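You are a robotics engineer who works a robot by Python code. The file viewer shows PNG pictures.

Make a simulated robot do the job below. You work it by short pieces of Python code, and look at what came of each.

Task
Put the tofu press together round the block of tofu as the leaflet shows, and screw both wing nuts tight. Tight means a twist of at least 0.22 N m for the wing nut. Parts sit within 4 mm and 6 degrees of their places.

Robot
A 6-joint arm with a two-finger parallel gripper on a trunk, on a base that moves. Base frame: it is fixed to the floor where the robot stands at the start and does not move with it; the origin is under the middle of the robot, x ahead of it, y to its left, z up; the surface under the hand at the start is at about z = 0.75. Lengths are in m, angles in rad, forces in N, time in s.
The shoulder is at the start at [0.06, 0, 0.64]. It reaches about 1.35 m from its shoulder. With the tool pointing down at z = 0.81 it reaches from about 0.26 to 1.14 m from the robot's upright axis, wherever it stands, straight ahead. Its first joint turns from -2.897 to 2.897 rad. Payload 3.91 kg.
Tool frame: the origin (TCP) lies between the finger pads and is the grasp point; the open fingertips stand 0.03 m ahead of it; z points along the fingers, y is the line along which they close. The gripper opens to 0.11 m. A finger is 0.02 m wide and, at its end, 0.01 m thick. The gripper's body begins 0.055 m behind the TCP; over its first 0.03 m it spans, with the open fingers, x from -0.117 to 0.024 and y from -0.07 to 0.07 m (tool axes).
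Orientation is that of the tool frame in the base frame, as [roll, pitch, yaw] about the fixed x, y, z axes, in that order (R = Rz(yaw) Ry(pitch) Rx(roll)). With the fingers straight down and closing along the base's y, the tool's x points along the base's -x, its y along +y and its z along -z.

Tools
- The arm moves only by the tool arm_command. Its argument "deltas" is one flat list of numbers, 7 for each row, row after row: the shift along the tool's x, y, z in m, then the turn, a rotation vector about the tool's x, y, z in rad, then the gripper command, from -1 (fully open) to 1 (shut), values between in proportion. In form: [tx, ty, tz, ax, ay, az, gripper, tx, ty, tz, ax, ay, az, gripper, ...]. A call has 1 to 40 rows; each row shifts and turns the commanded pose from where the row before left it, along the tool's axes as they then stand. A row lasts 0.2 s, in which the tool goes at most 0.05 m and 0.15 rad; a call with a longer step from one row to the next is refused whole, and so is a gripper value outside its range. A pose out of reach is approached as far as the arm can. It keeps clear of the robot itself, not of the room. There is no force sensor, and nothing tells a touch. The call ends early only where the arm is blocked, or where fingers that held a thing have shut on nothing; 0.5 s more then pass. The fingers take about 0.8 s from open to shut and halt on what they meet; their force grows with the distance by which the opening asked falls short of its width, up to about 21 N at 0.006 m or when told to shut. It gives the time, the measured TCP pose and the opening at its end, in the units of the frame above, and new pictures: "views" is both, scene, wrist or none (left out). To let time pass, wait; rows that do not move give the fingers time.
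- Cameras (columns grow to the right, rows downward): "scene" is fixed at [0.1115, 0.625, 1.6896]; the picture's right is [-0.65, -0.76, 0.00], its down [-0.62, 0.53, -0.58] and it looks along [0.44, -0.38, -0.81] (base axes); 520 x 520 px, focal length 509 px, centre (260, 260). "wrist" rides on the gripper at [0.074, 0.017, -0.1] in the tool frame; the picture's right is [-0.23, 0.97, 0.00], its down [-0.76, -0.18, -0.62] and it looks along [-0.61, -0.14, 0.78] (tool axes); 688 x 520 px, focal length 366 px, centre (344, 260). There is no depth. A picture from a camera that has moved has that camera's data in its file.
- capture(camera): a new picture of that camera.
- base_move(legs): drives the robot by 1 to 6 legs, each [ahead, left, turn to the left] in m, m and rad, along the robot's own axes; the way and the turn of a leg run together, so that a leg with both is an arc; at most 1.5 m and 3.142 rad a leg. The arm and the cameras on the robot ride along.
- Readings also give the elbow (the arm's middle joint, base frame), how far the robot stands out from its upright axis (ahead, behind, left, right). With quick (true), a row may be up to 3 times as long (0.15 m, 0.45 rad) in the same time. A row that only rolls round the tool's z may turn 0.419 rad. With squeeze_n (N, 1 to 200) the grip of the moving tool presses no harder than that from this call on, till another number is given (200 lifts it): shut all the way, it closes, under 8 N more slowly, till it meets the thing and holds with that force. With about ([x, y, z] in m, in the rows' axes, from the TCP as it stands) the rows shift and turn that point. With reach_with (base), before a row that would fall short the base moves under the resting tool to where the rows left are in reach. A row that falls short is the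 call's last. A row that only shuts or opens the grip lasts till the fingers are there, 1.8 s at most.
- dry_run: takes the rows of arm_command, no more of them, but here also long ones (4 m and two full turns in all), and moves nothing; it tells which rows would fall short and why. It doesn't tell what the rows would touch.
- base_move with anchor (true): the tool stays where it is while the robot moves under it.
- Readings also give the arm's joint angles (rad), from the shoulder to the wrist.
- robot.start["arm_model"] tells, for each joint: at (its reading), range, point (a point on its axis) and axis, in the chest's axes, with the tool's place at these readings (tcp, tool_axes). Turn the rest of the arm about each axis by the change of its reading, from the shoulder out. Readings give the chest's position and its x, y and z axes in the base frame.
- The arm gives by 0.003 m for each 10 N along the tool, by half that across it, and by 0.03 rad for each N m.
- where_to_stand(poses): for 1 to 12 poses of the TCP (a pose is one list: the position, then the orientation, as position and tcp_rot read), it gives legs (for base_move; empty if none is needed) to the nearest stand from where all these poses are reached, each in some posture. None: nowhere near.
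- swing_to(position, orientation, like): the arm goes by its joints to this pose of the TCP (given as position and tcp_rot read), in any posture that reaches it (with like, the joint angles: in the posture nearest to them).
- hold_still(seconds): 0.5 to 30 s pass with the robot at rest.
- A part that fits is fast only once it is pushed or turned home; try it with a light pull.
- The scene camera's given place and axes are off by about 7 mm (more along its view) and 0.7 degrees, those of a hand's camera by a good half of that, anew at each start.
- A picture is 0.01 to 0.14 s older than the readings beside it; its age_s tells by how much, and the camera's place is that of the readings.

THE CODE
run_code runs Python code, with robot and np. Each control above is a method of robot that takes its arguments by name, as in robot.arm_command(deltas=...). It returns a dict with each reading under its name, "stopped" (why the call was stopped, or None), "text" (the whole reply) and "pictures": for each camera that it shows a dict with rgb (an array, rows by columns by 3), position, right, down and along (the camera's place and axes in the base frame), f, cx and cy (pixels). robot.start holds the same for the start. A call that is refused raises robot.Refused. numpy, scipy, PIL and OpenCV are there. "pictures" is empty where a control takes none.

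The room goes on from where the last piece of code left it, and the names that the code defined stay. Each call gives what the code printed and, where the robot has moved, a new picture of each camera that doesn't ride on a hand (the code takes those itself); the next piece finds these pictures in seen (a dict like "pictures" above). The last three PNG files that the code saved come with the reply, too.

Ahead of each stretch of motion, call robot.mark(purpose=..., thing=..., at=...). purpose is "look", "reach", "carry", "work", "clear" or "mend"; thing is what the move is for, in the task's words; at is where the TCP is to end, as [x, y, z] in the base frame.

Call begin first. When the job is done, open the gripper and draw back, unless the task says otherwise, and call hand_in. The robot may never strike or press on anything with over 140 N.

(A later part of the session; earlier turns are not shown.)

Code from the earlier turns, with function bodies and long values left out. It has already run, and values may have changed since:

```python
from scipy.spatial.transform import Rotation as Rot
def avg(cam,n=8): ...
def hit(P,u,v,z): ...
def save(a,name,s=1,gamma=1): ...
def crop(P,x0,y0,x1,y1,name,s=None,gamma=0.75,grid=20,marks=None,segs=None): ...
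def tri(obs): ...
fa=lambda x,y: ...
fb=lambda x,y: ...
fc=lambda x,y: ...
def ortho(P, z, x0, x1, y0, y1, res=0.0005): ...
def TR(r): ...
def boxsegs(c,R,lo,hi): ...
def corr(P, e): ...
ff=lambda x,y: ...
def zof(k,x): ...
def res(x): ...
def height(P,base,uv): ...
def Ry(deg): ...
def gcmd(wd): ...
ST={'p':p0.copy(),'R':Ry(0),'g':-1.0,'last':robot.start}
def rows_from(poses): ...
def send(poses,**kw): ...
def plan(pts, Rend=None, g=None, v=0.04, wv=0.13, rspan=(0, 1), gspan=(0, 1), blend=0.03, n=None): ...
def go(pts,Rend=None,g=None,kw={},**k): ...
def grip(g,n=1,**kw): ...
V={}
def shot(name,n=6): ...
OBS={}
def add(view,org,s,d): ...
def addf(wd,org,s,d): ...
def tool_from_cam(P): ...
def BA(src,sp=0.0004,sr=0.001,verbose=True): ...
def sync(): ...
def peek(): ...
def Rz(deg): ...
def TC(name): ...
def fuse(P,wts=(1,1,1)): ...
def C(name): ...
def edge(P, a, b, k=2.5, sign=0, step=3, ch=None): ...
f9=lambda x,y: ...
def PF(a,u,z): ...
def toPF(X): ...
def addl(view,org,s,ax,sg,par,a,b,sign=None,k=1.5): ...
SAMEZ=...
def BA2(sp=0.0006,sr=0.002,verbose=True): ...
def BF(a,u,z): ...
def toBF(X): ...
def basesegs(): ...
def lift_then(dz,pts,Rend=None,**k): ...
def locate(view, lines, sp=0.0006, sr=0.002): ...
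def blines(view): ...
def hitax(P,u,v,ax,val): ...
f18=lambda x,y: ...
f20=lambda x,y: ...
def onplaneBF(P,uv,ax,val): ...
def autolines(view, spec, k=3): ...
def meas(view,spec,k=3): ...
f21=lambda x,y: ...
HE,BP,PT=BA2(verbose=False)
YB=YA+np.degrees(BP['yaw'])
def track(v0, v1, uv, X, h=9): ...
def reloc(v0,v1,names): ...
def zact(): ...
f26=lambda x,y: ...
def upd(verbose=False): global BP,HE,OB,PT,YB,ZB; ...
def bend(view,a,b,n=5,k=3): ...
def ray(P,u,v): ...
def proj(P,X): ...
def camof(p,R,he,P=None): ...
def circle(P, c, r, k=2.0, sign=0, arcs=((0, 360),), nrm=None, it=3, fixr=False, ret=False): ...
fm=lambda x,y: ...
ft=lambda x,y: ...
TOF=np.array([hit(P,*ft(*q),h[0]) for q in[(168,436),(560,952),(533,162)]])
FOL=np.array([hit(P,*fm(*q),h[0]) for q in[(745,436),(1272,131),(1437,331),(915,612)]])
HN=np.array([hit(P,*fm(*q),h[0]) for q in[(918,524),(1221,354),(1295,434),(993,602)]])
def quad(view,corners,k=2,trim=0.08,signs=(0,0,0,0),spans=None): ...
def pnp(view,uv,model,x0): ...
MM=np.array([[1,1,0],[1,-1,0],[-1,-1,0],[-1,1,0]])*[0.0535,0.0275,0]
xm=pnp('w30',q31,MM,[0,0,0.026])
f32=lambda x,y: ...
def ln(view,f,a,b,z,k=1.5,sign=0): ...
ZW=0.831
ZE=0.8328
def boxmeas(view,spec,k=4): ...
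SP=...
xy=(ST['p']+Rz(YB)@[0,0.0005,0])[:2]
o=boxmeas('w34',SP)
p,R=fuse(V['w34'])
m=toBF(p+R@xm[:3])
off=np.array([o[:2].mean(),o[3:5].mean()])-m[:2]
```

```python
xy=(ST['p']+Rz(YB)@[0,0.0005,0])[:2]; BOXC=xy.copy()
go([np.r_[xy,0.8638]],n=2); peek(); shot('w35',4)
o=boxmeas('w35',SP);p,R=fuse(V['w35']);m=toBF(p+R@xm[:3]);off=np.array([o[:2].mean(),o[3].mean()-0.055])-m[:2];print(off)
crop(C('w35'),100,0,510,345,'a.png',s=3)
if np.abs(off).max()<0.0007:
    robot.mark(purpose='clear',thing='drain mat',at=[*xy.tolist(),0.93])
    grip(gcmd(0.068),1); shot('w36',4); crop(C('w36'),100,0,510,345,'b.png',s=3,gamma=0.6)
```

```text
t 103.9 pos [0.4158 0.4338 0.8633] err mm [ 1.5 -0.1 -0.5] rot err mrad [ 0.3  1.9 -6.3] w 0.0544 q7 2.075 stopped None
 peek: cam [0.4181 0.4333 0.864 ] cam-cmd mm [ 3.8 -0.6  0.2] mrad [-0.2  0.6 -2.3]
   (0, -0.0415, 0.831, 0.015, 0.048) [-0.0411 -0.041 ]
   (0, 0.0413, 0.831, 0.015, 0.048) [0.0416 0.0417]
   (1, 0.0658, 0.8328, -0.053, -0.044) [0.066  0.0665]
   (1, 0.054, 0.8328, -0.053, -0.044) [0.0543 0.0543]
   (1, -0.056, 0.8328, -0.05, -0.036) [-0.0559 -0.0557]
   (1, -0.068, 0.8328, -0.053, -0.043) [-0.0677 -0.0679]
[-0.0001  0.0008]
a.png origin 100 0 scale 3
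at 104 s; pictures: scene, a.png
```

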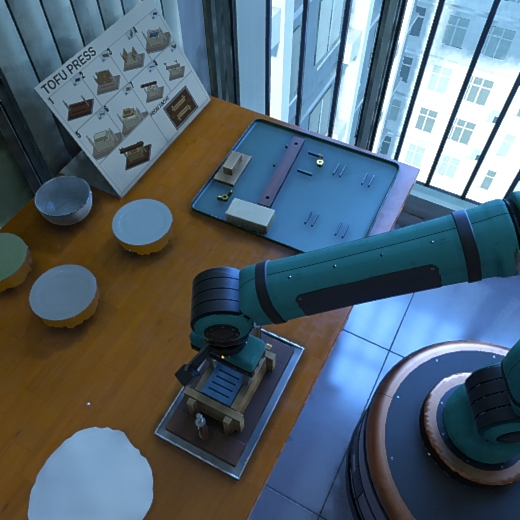

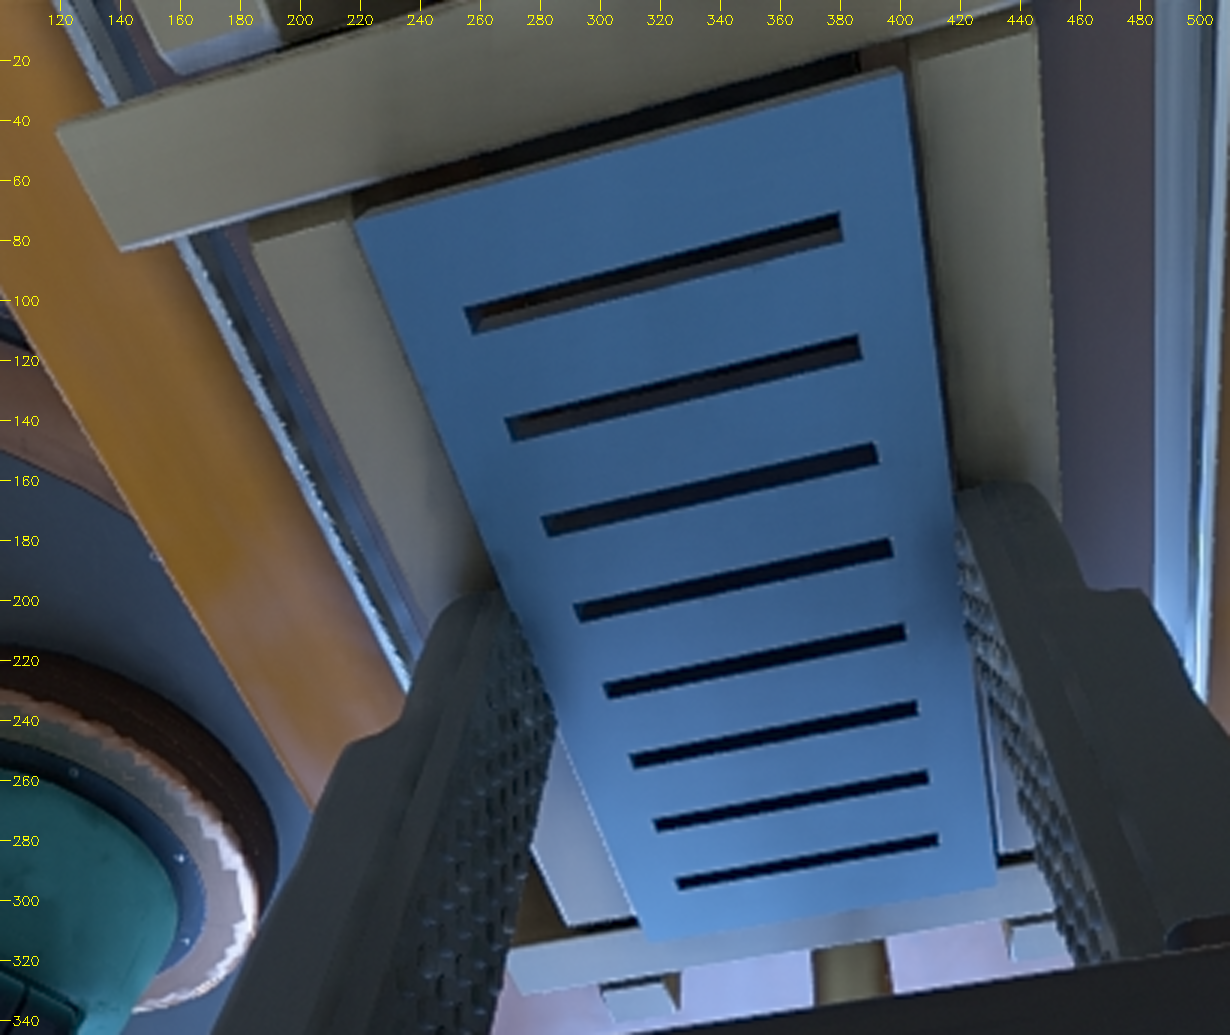

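```python
go([np.r_[xy,0.8652]],n=2); peek(); shot('w36',4)
o=boxmeas('w36',SP);p,R=fuse(V['w36']);m=toBF(p+R@xm[:3]);off=np.array([o[:2].mean(),o[3].mean()-0.055])-m[:2];print(off)
crop(C('w36'),100,0,510,345,'a.png',s=3)
if np.abs(off).max()<0.0008:
    robot.mark(purpose='clear',thing='drain mat',at=[*xy.tolist(),0.93])
    grip(gcmd(0.068),1); shot('w37',4); crop(C('w37'),100,0,510,345,'b.png',s=3,gamma=0.6)
```

```text
t 104.7 pos [0.4151 0.4349 0.8647] err mm [ 0.8  1.  -0.5] rot err mrad [ 1.8  3.5 -4.3] w 0.0544 q7 2.073 stopped None
 peek: cam [0.4152 0.4346 0.8665] cam-cmd mm [1.  0.8 1.3] mrad [-1.5  1.6 -2.6]
   (0, -0.0415, 0.831, 0.015, 0.048) [-0.0422 -0.0421]
   (0, 0.0413, 0.831, 0.015, 0.048) [0.0409 0.041 ]
   (1, 0.0658, 0.8328, -0.053, -0.044) [0.0666 0.0664]
   (1, 0.054, 0.8328, -0.053, -0.044) [0.0547 0.0547]
   (1, -0.056, 0.8328, -0.05, -0.036) [-0.0558 -0.0557]
   (1, -0.068, 0.8328, -0.053, -0.043) [-0.0677 -0.0678]
[-0.0003  0.    ]
a.png origin 100 0 scale 3
t 105.3 pos [0.4154 0.4349 0.8645] err mm [ 1.1  1.  -0.7] rot err mrad [-0.8  4.6 -4.3] w 0.0686 q7 2.073 stopped None
b.png origin 100 0 scale 3
at 105 s; pictures: scene, a.png, b.png
```

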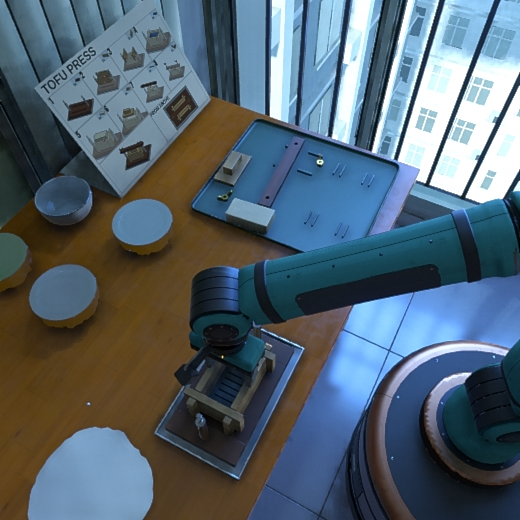

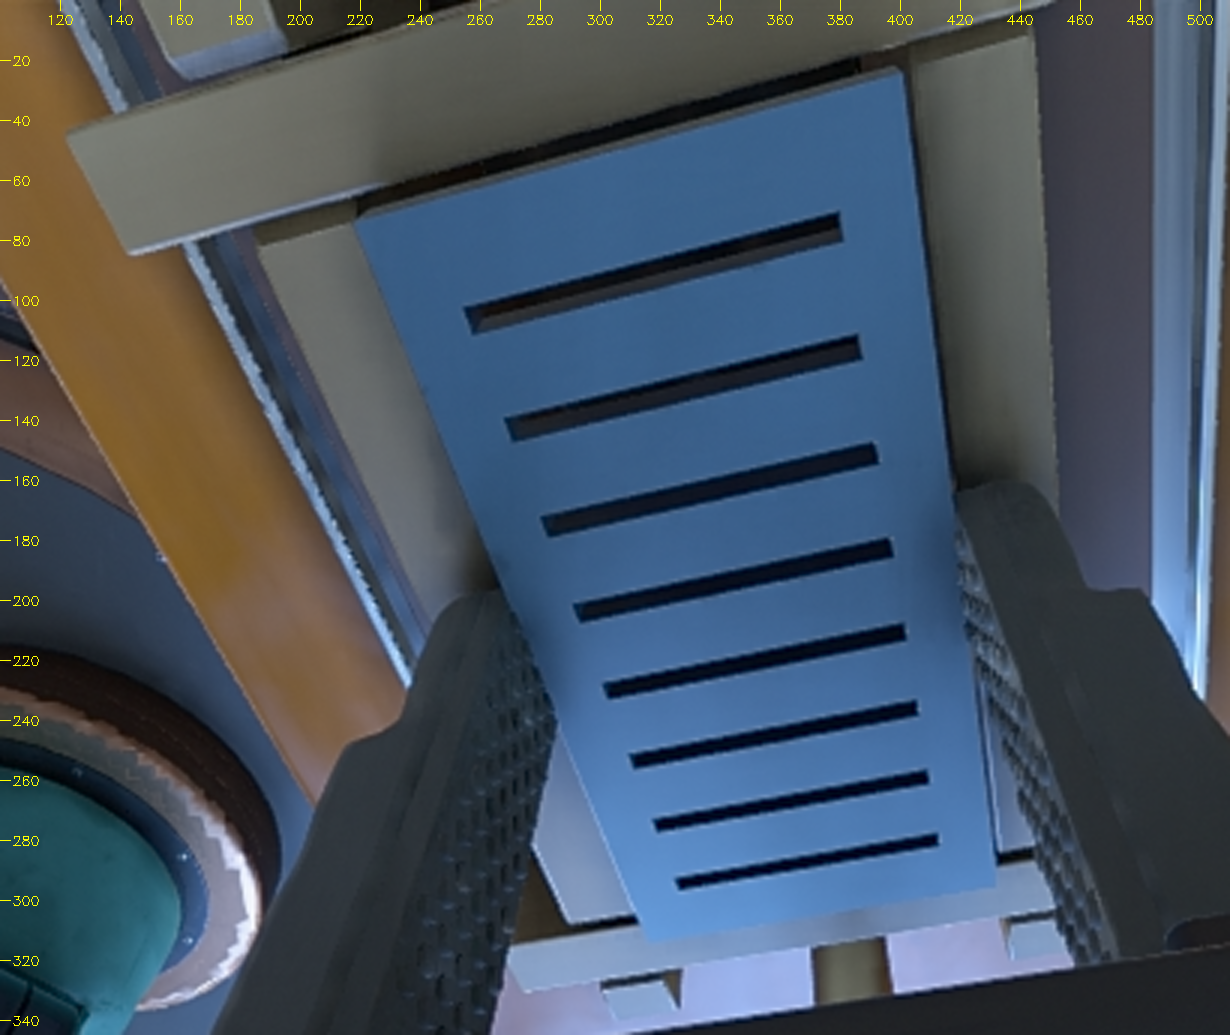

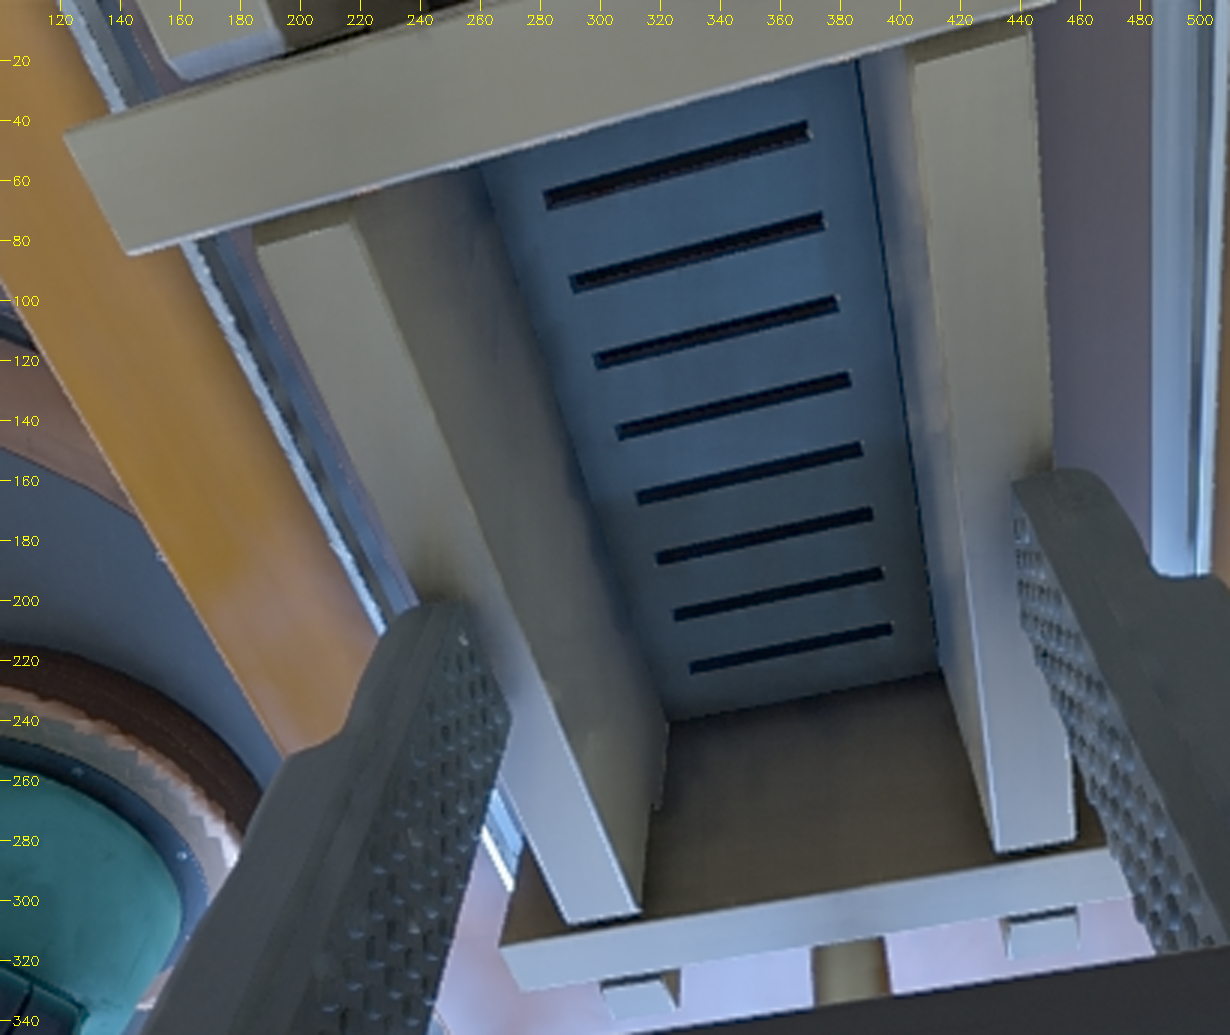

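```python
sl=[hit(TC('w30'),170+x/3,y/3,0.026) for x,y in[(254,308),(628,211),(466,879),(727,834)]]
uv=np.array([(100+x/3,y/3) for x,y in[(543,192),(808,120),(689,663),(891,624)]])
x=pnp('w37',uv,np.array(sl)-xm[:3],[0,0,0.085]);p,R=fuse(V['w37']);print('mat top centre',toBF(p+R@x[:3]))
cT=((TOF[1]+TOF[2])/2)[:2]
robot.mark(purpose='reach',thing='block of tofu',at=[cT[0],cT[1],0.804])
go([np.r_[xy,0.95],np.r_[cT,0.93],np.r_[cT,0.85]],Ry(27),gcmd(0.072),blend=[0.04,0.06],rspan=(0.1,0.92),gspan=(0.3,0.32)); peek(); shot('w38')
crop(C('w38'),140,0,560,345,'b.png',s=3,marks=TOF)
```

```text
pnp [  0.1873   0.0267  85.5219 -11.1546  11.3195   1.2888] 0.11043533885512602
mat top centre [-0.0003 -0.0006  0.7798]
t 110.1 pos [0.7087 0.1469 0.8494] err mm [ 0.6  0.1 -0.6] rot err mrad [-1.9  0.2 -2.6] w 0.0723 q7 -0.244 stopped None
 peek: cam [0.7086 0.1467 0.85  ] cam-cmd mm [ 0.5 -0.1  0. ] mrad [-2.8 -0.7 -1.6]
b.png origin 140 0 scale 3
at 110 s; pictures: scene, b.png
```

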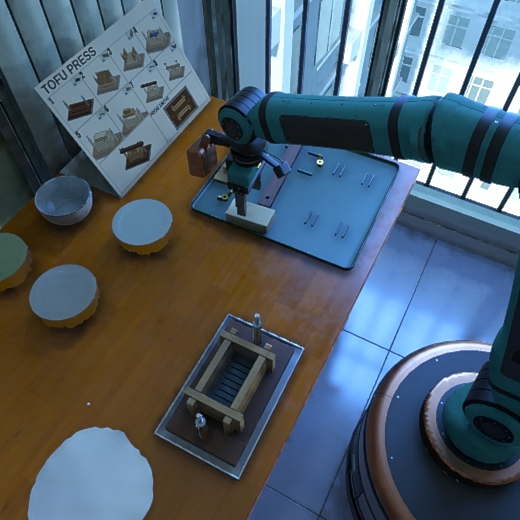

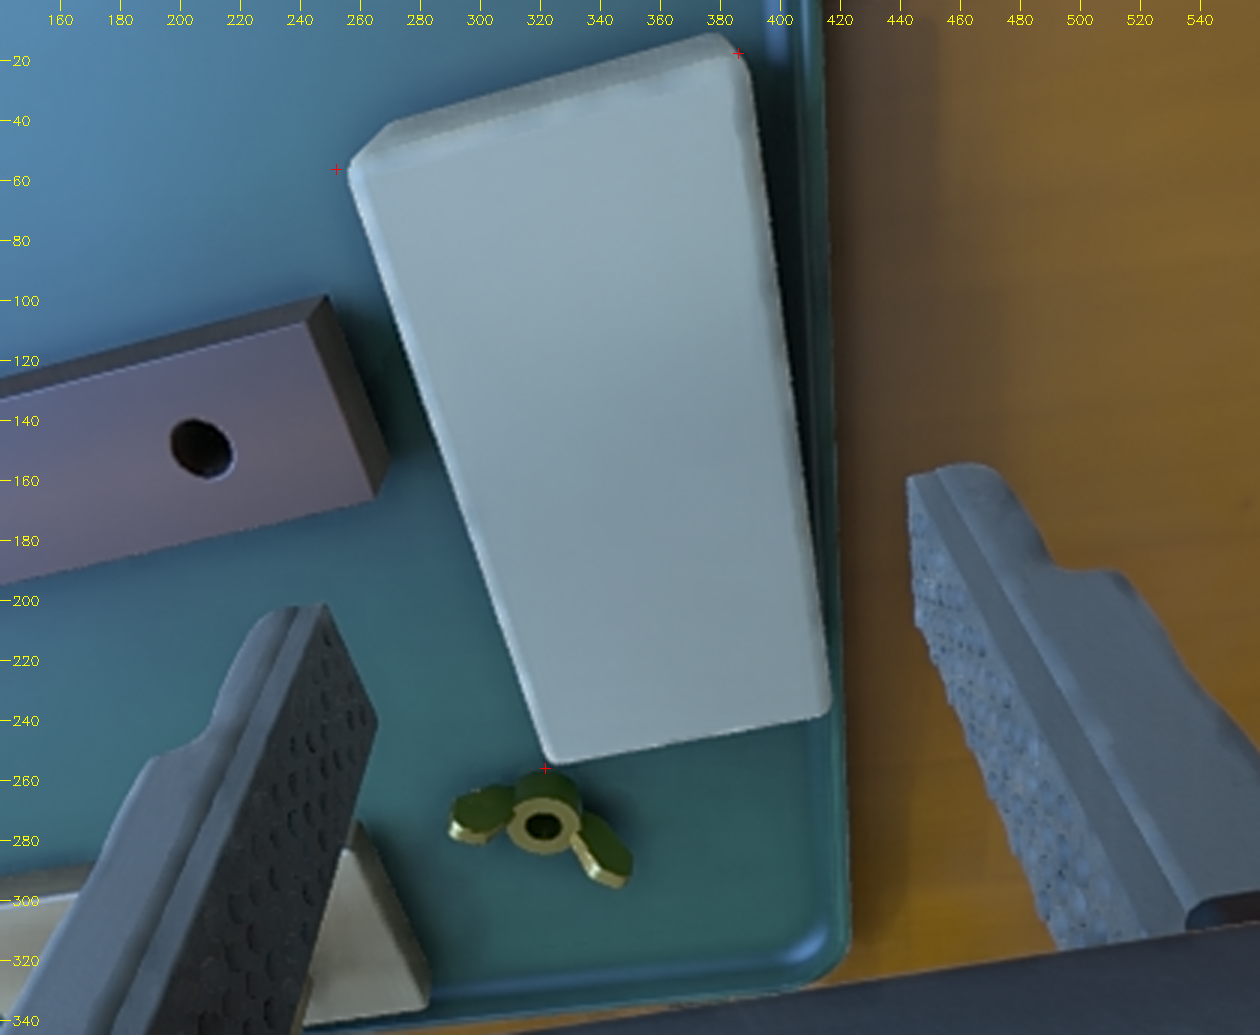

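```python
f38=lambda x,y:(140+x/3,y/3);P=C('w38')
add('w38',(140,0),3,{'barc2':(306,321),'barc1':(375,499),'fol2':(352,850),'fol3':(428,1009)})
for nm,uv,r0 in[('barh1',(202,449),0.0048),('nut1',(543,826),0.004)]:
    c,r,m=circle(P,hit(P,*f38(*uv),PT[nm][2]),r0,sign=1);OBS[nm]['w38']=proj(P,c)
SAMEZ.append(['fol2','fol3']);upd();P=C('w38');print(HE,BP)
for k in['barh1','barh2','barc1','barc2','nut1','nut2','fol2','fol3']:print(k,PT[k])
q=quad('w38',[f38(*c) for c in[(748,62),(346,172),(549,767),(833,714)]],k=2)
for z in(0.778,0.782,0.786):
    X=np.array([hit(P,*c,z) for c in q]);print(z,X.mean(0),np.linalg.norm(X-np.roll(X,1,0),axis=1),X[2],hit(C('w0'),*ft(560,952),z),hit(C('w1'),500+806/5,612/5,z))
d=X[2]+X[3]-X[0]-X[1];print(np.degrees(np.arctan2(d[1],d[0])))
print('bottom near corners',hit(P,*f38(388,121),0.754),hit(P,*f38(722,30),0.754))
print('bar h',hit(P,*f38(328,294),0.753),hit(P,*f38(390,461),0.753))
print(V['w38']['pose'][0])
```

```text
[-0.0012  0.      0.0079 -0.003  -0.0008 -0.0016] {'a': np.float64(-0.0016997088172051548), 'u': np.float64(-0.006632866452046564), 'yaw': np.float64(0.004542933810486031), 'z': np.float64(0.7740066073492716), 'gi': np.float64(0.02768715416097229), 'go': np.float64(0.04161360140124626), 'bw': np.float64(0.06957544981272785), 'gl': np.float64(0.08078277257085162)}
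barh1 [0.7243 0.0788 0.768 ]
barh2 [ 0.8157 -0.0999  0.768 ]
barc1 [0.7259 0.1076 0.7679]
barc2 [0.6995 0.0944 0.768 ]
nut1 [0.7957 0.1506 0.7635]
nut2 [ 0.7305 -0.1039  0.7635]
fol2 [0.8132 0.1107 0.7626]
fol3 [0.8631 0.1345 0.7627]
0.778 [0.7091 0.1477 0.778 ] [0.1041 0.0546 0.1041 0.0546] [0.7678 0.1469 0.778 ] [0.7689 0.1478 0.778 ] [0.769  0.1474 0.778 ]
0.782 [0.7074 0.1472 0.782 ] [0.1016 0.0533 0.1016 0.0532] [0.7647 0.1464 0.782 ] [0.7661 0.1469 0.782 ] [0.7655 0.1465 0.782 ]
0.786 [0.7057 0.1467 0.786 ] [0.0991 0.052  0.099  0.0519] [0.7616 0.146  0.786 ] [0.7633 0.146  0.786 ] [0.762  0.1456 0.786 ]
26.875748966102613
bottom near corners [0.6723 0.1015 0.754 ] [0.6497 0.1466 0.754 ]
bar h [0.6994 0.0946 0.753 ] [0.7255 0.1077 0.753 ]
[0.7084 0.1464 0.8493]
at 110 s; pictures: none, as the robot has not moved
```

```python
n_=np.array([-np.sin(np.radians(22.6)),np.cos(np.radians(22.6)),0])
zs=np.arange(0.755,0.78,0.0005);dd=[(hit(C('w38'),*f38(836,400),z)-hit(C('w26'),40,258.5,z))@n_ for z in zs];zr=zs[np.abs(np.array(dd)-0.002).argmin()];print('rim z',zr)
b=hit(C('w14'),200+1200/4,50/4,0.753);print('tofu top',b,height(C('w14'),b,(200+1300/4,85/4)))
assert zr<0.771
xy=np.array([0.7062,0.1471])
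go([np.r_[xy,0.825],np.r_[xy,0.8045]],Ry(26.95),v=0.015,blend=0.01); peek()
grip(1.0,2,squeeze_n=5); shot('w39',4)
robot.mark(purpose='carry',thing='block of tofu',at=[*BOXC.tolist(),0.865])
go([np.r_[xy,0.8125]],v=0.003); shot('w40',4)
crop(C('w39'),170,0,560,345,'a.png',s=3);crop(C('w40'),170,0,560,345,'b.png',s=3)
```

```text
rim z 0.7555
tofu top [0.6736 0.1013 0.753 ] (np.float64(0.7833999999999967), np.float64(1.454329126026815))
t 111.5 pos [0.706  0.1468 0.805 ] err mm [-0.2 -0.3  0.5] rot err mrad [-1.9  0.2 -1.8] w 0.0723 q7 -0.243 stopped None
 peek: cam [0.708  0.1477 0.8049] cam-cmd mm [1.8 0.6 0.4] mrad [-3.3 -0.9  0.5]
t 113.2 pos [0.7058 0.1464 0.8045] err mm [-0.4 -0.7  0. ] rot err mrad [-1.  -1.6 -2.8] w 0.0527 q7 -0.244 stopped None
t 114.7 pos [0.7064 0.1481 0.8133] err mm [0.2 1.  0.8] rot err mrad [-1.  -1.6 -1.8] w 0.0527 q7 -0.244 stopped None
a.png origin 170 0 scale 3
b.png origin 170 0 scale 3
at 115 s; pictures: scene, a.png, b.png
```

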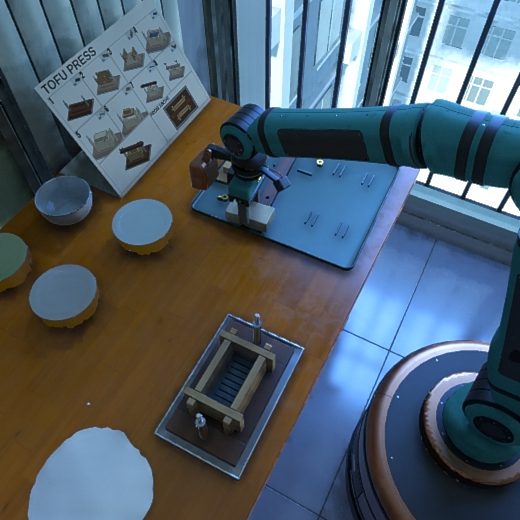

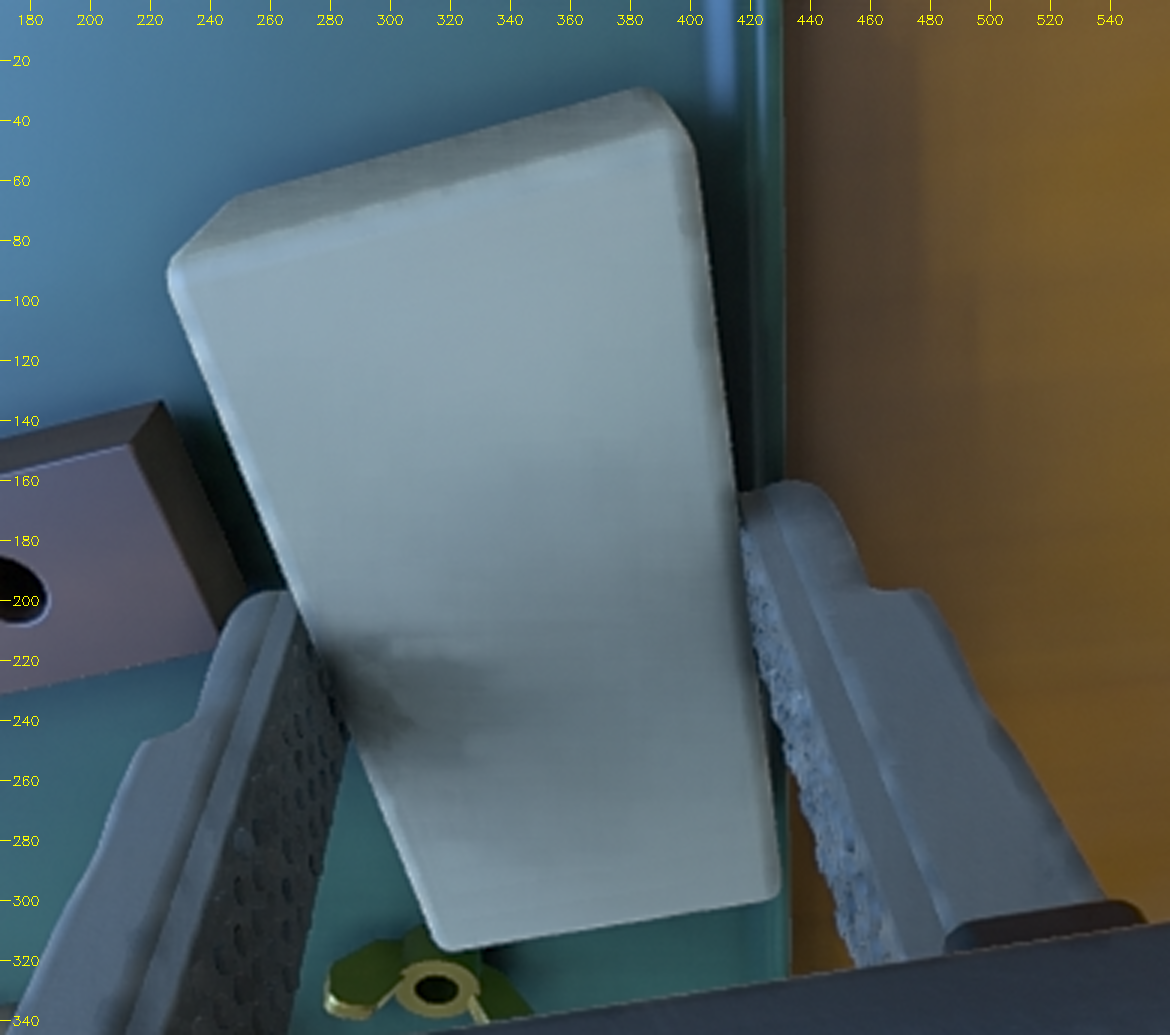

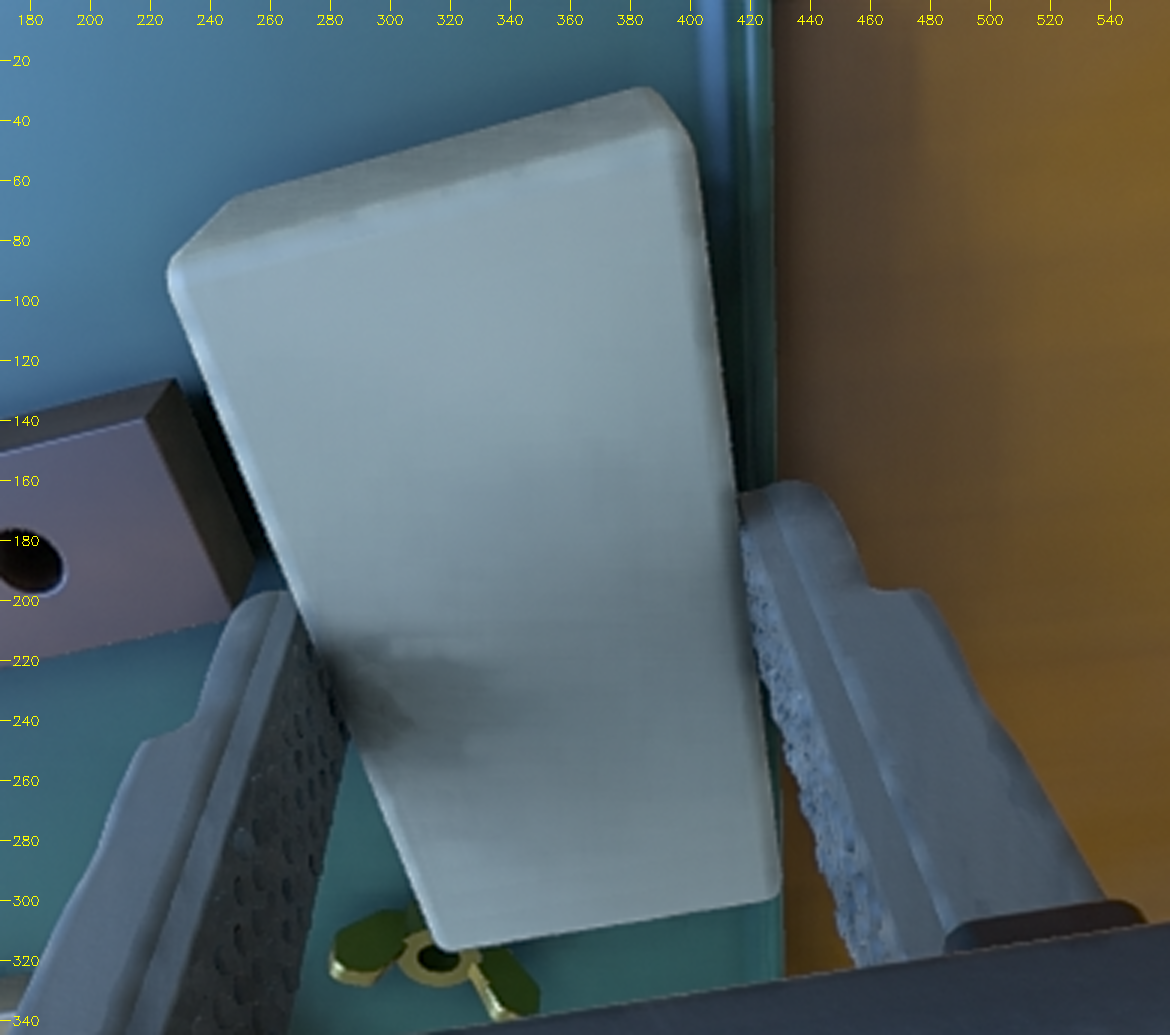

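```python
q=quad('w40',[(170+x/3,y/3) for x,y in[(693,125),(160,275),(437,955),(782,895)]],k=2)
MT=np.array([[1,1,0],[1,-1,0],[-1,-1,0],[-1,1,0]])*[0.0505,0.0265,0];xt=pnp('w40',q,MT,[0,0,0.022])
tx=BOXC-(Rz(YB)@[0,xt[0]-xm[0],0])[:2]
go([np.r_[xy,0.95],np.r_[tx,0.95],np.r_[tx,0.892]],Ry(22.2-90),blend=[0.08,0.03],v=0.028,wv=0.11,rspan=(0.1,0.85)); peek(); shot('w41')
crop(C('w41'),100,0,510,345,'b.png',s=3)
o=boxmeas('w41',SP);p,R=fuse(V['w41']);m=toBF(p+R@(xt[:3]+[0,0,0.03]));off=np.array([o[:2].mean(),o[3].mean()-0.055])-m[:2];print(off)
```

```text
pnp [ 0.072   0.1848 21.539   5.4993 -8.9894 -3.8062] 1.1015713383088723
t 120.4 pos [0.4132 0.4365 0.8918] err mm [-1.   2.4 -0.2] rot err mrad [ 0.2 -0.5 -3.3] w 0.0527 q7 2.077 stopped None
 peek: cam [0.4144 0.434  0.8918] cam-cmd mm [ 0.2 -0.1 -0.2] mrad [-0.1 -1.2 -1.5]
b.png origin 100 0 scale 3
   (0, -0.0415, 0.831, 0.015, 0.048) [-0.0412 -0.041 ]
   (0, 0.0413, 0.831, 0.015, 0.048) [0.0413 0.0415]
   (1, 0.0658, 0.8328, -0.053, -0.044) [0.0664 0.0663]
   (1, 0.054, 0.8328, -0.053, -0.044) [0.0547 0.0546]
   (1, -0.056, 0.8328, -0.05, -0.036) [-0.0551 -0.0553]
   (1, -0.068, 0.8328, -0.053, -0.043) [-0.0674 -0.0675]
[ 0.001  -0.0005]
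at 120 s; pictures: scene, b.png
```

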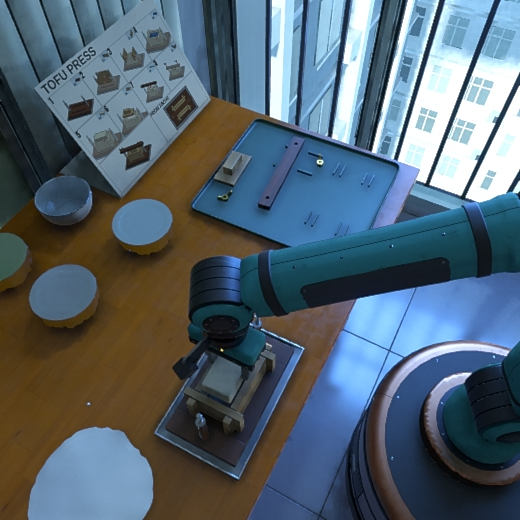

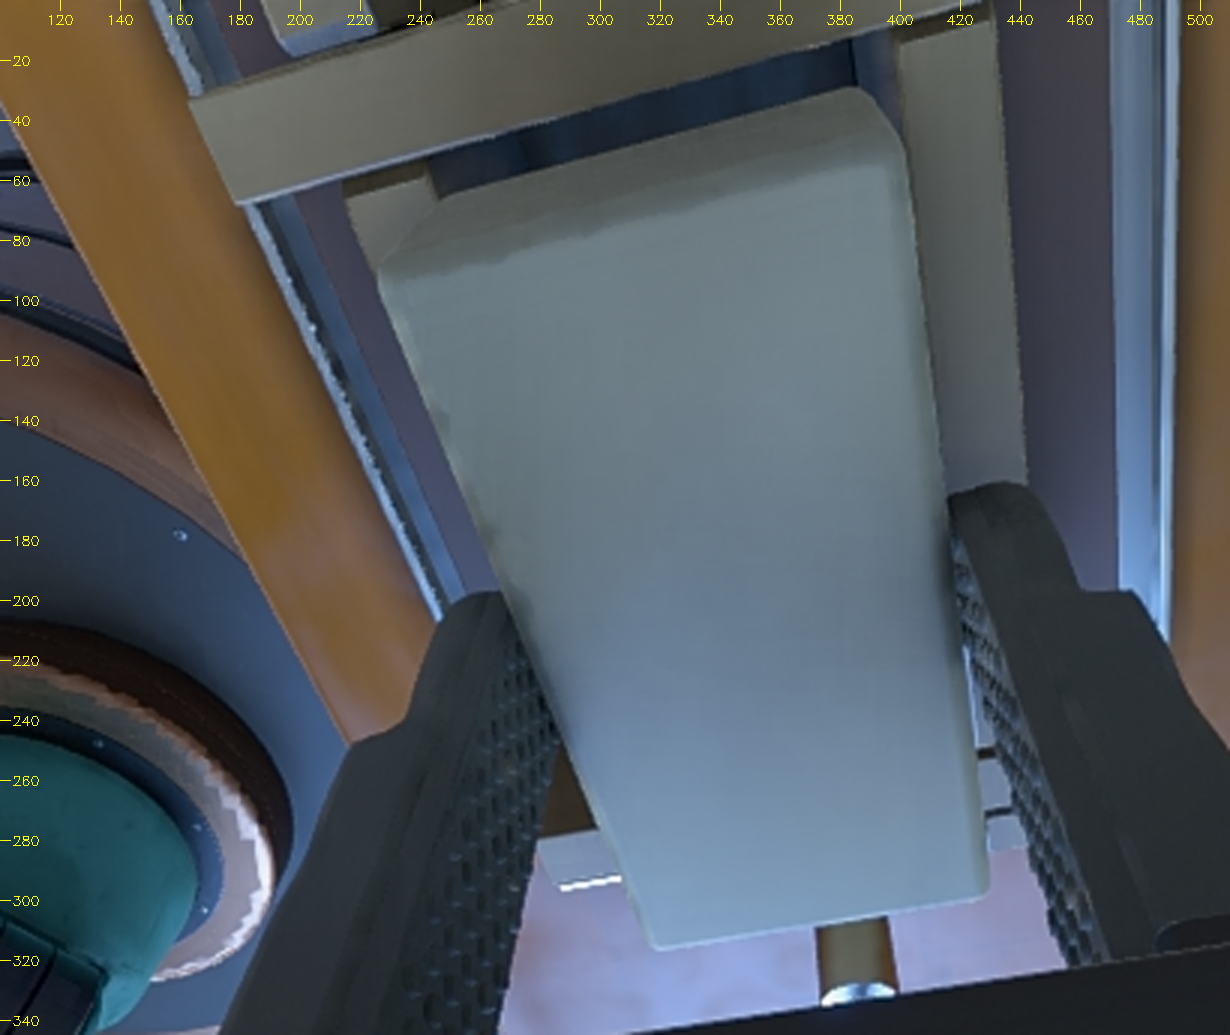

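```python
xy=(ST['p']+Rz(YB)@[0.0009,-0.0005,0])[:2]; BOXC=xy.copy()
go([np.r_[xy,0.886],np.r_[xy,0.8642]],v=0.008,blend=0.003); z=zact();print(z); shot('w42',3)
crop(C('w42'),100,0,510,345,'a.png',s=3)
if z<0.867:
    robot.mark(purpose='clear',thing='block of tofu',at=[*xy.tolist(),0.93])
    grip(gcmd(0.066),1); shot('w43',6); crop(C('w43'),100,0,510,345,'b.png',s=3,gamma=0.6)
```

```text
t 121.8 pos [0.416  0.4357 0.8661] err mm [0.8 1.7 1.9] rot err mrad [ 2.1  0.2 -3.3] w 0.0527 q7 2.073 stopped None
0.8657956897978191
a.png origin 100 0 scale 3
t 122.4 pos [0.4162 0.4358 0.8658] err mm [1.  1.8 1.6] rot err mrad [ 0.2 -0.5 -3.3] w 0.0659 q7 2.072 stopped None
b.png origin 100 0 scale 3
at 122 s; pictures: scene, a.png, b.png
```

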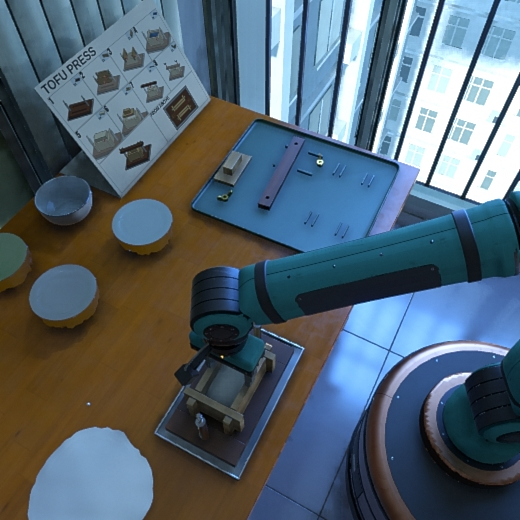

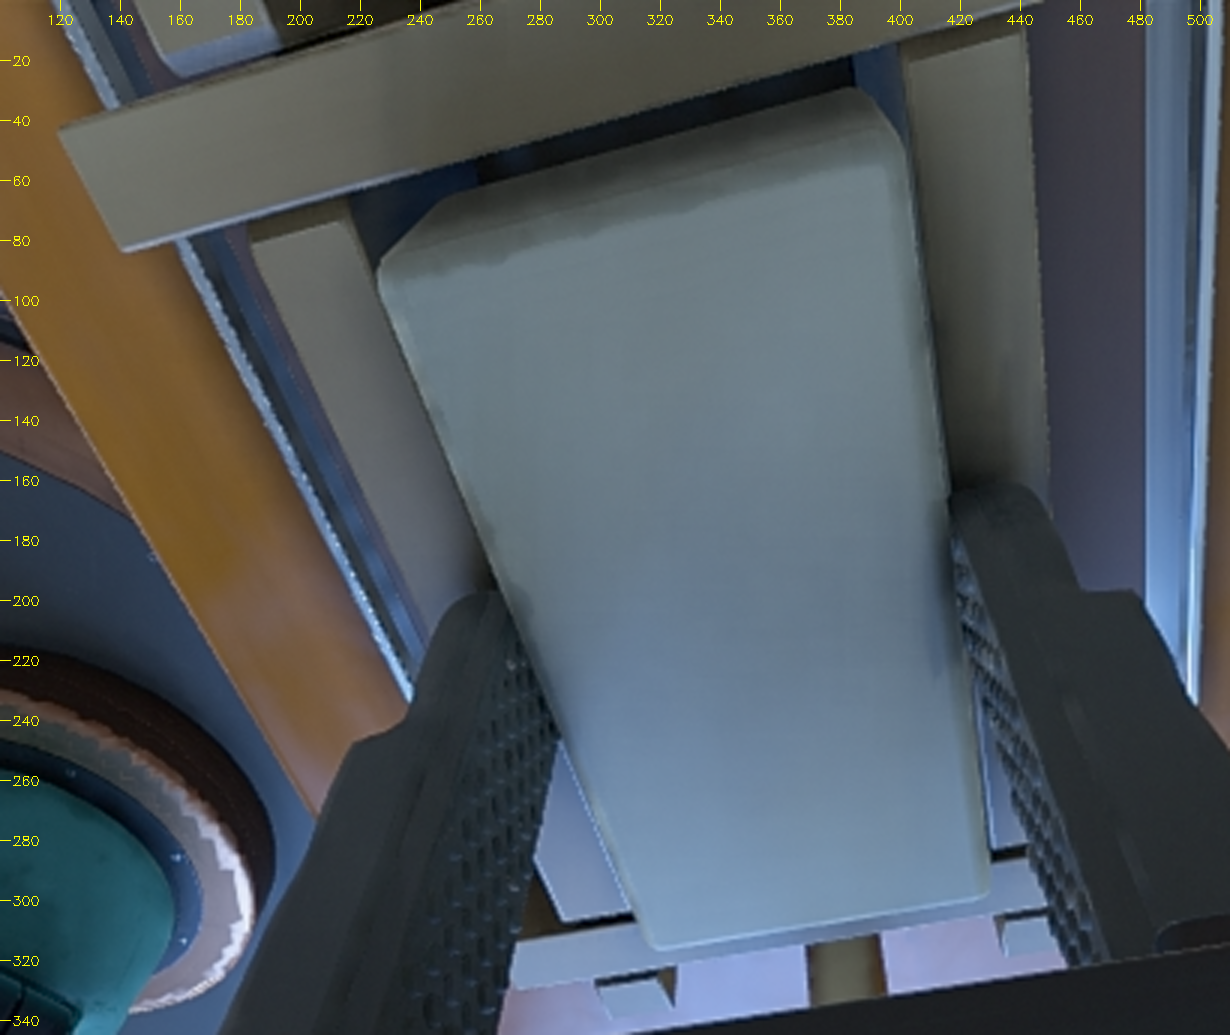

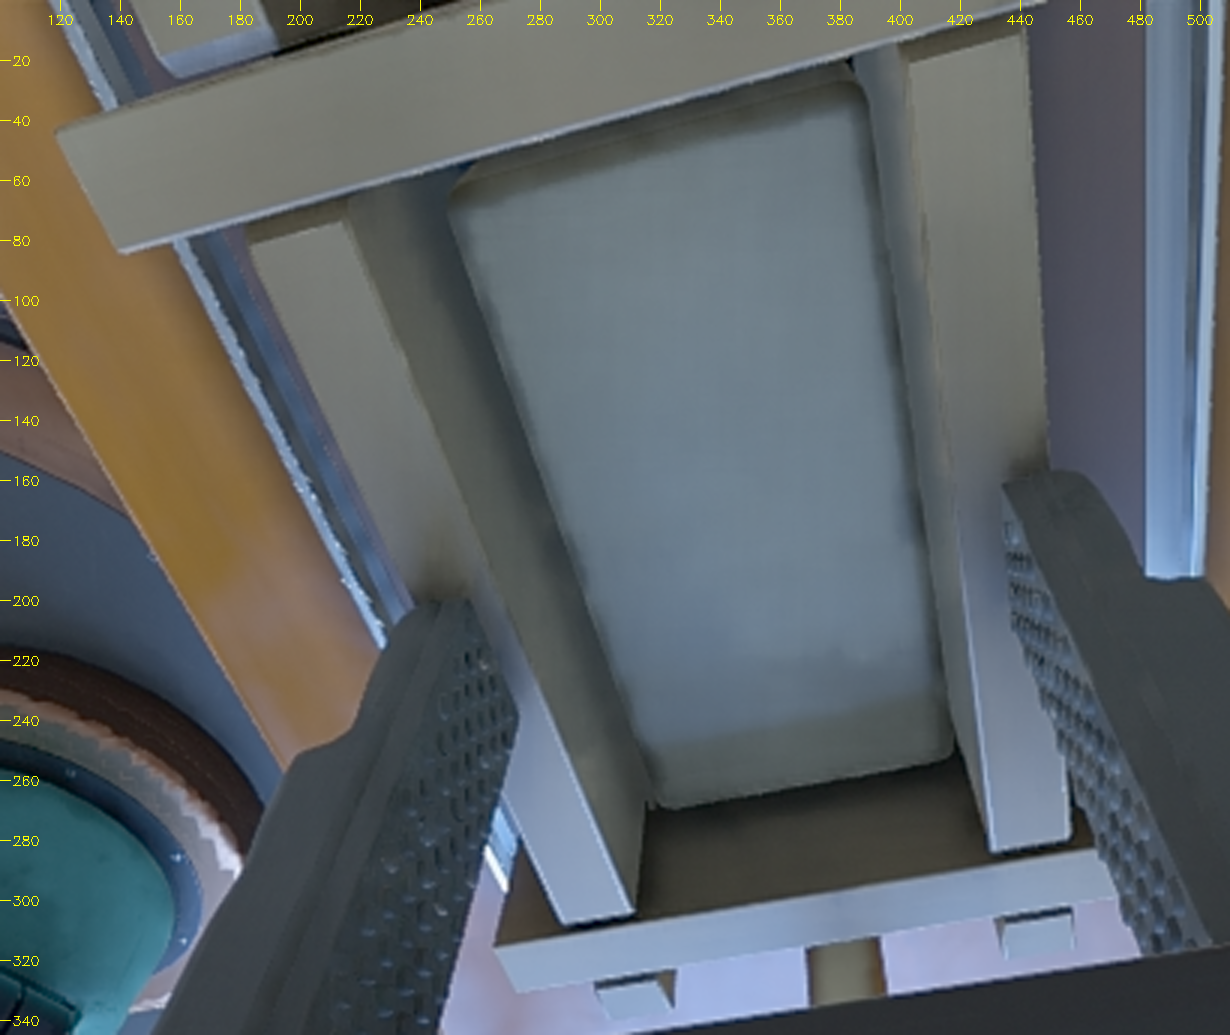

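```python
q=quad('w43',[(100+x/3,y/3) for x,y in[(864,78),(447,197),(661,812),(958,756)]],k=2)
x=pnp('w43',q,MT,[0,0,0.055]);p,R=fuse(V['w43']);print('tofu top centre',toBF(p+R@x[:3]));o=boxmeas('w43',SP)
cF=FOL.mean(0)[:2]+[0.0008,0.0005]
robot.mark(purpose='reach',thing='follower',at=[cF[0],cF[1],0.803])
go([np.r_[xy,0.945],np.r_[cF,0.92],np.r_[cF,0.835]],Ry(115.7-180),gcmd(0.045),blend=[0.04,0.06],rspan=(0.1,0.92),gspan=(0.3,0.32),kw=dict(squeeze_n=200)); peek(); shot('w44')
crop(C('w44'),140,0,530,345,'b.png',s=4,marks=np.r_[FOL,HN])
```

```text
pnp [ -0.0919  -0.0979  55.9959  -7.0792 -20.2429  -4.6549] 0.2983415437535655
tofu top centre [ 0.0008 -0.001   0.8091]
   (0, -0.0415, 0.831, 0.015, 0.048) [-0.0418 -0.0417]
   (0, 0.0413, 0.831, 0.015, 0.048) [0.0413 0.0414]
   (1, 0.0658, 0.8328, -0.053, -0.044) [0.0667 0.0667]
   (1, 0.054, 0.8328, -0.053, -0.044) [0.055 0.055]
   (1, -0.056, 0.8328, -0.05, -0.036) [-0.0555 -0.0555]
   (1, -0.068, 0.8328, -0.053, -0.043) [-0.0676 -0.0676]
t 127.7 pos [0.8613 0.0755 0.8361] err mm [-0.1  1.5  1.1] rot err mrad [-0.7  1.4  2.7] w 0.0448 q7 1.213 stopped None
 peek: cam [0.8616 0.0743 0.8356] cam-cmd mm [0.2 0.3 0.6] mrad [-0.6 -0.8  2.1]
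b.png origin 140 0 scale 4
at 128 s; pictures: scene, b.png
```

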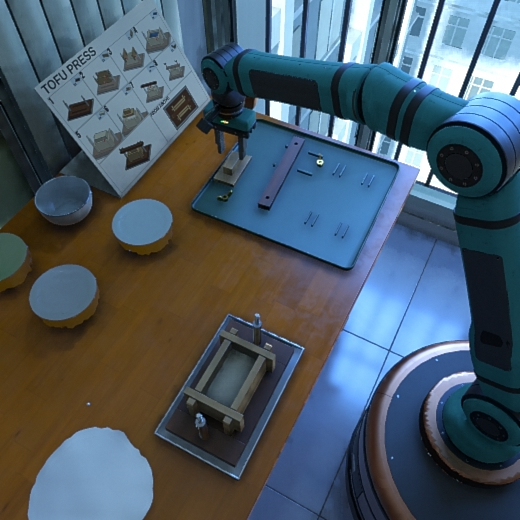

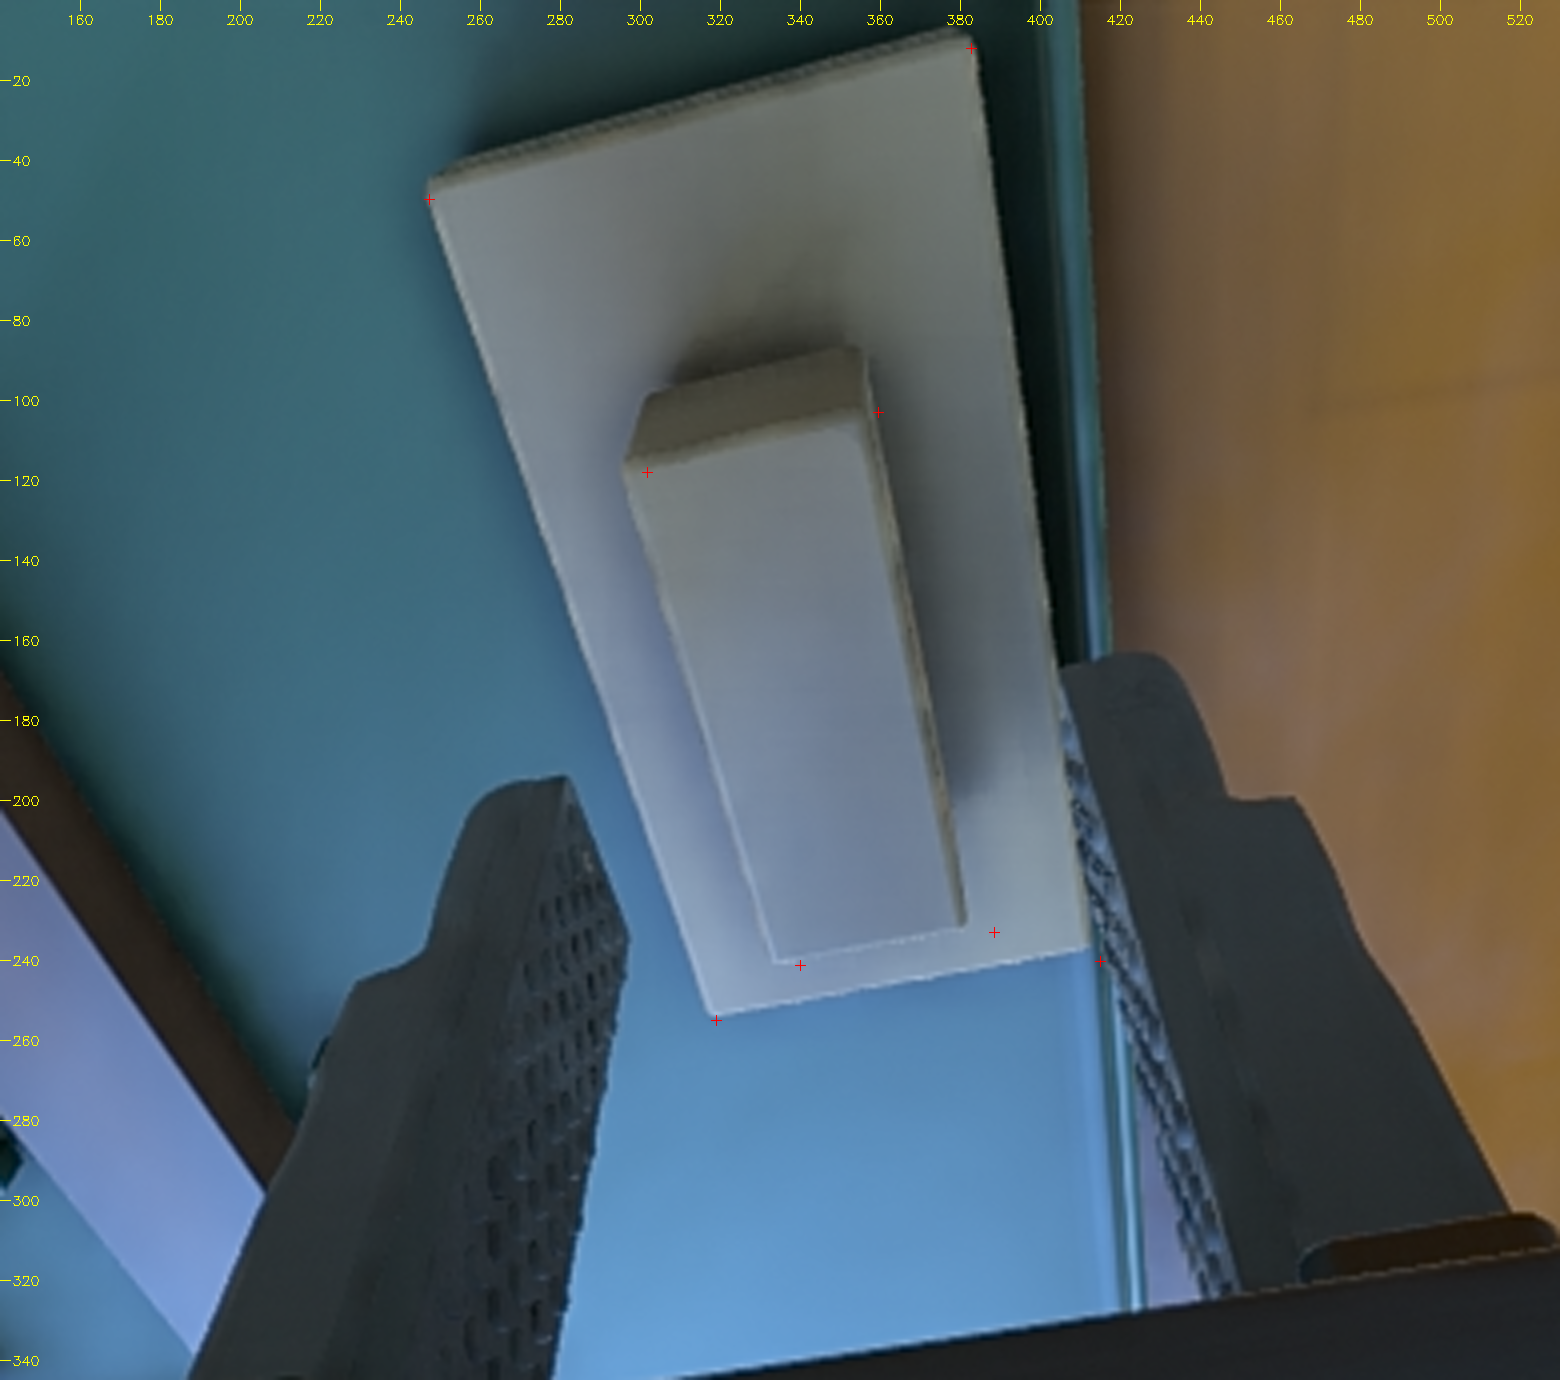

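```python
f44=lambda x,y:(140+x/4,y/4);P=C('w44')
q=quad('w44',[f44(*c) for c in[(973,36),(423,182),(710,1017),(1091,947)]],k=1.2,spans=[(.1,.9),(.1,.9),(.1,.9),(.35,.9)])
X=np.array([hit(P,*c,0.7625) for c in q]);print(X.mean(0),np.linalg.norm(X-np.roll(X,1,0),axis=1));d=X[0]+X[1]-X[2]-X[3];yf=np.degrees(np.arctan2(d[1],d[0]));print(yf)
h44=[(773,966),(624,470),(866,410),(964,926)];h0=[(918,524),(1221,354),(1295,434),(993,602)]
Hn=np.array([tri([(P,*f44(*a)),(C('w0'),*fm(*b))])[0] for a,b in zip(h44,h0)]);print(Hn,Hn.mean(0),np.linalg.norm(Hn-np.roll(Hn,1,0),axis=1))
print(fuse(V['w44'])[0],ST['p'])
```

```text
[0.8598 0.0745 0.7625] [0.108  0.0556 0.1079 0.0556]
115.51606619074872
[[0.8621 0.0426 0.7882]
 [0.8366 0.0961 0.7874]
 [0.8577 0.1063 0.7866]
 [0.883  0.0526 0.7881]] [0.8599 0.0744 0.7876] [0.0232 0.0592 0.0235 0.0593]
[0.8614 0.0746 0.8356] [0.8614 0.074  0.835 ]
at 128 s; pictures: none, as the robot has not moved
```

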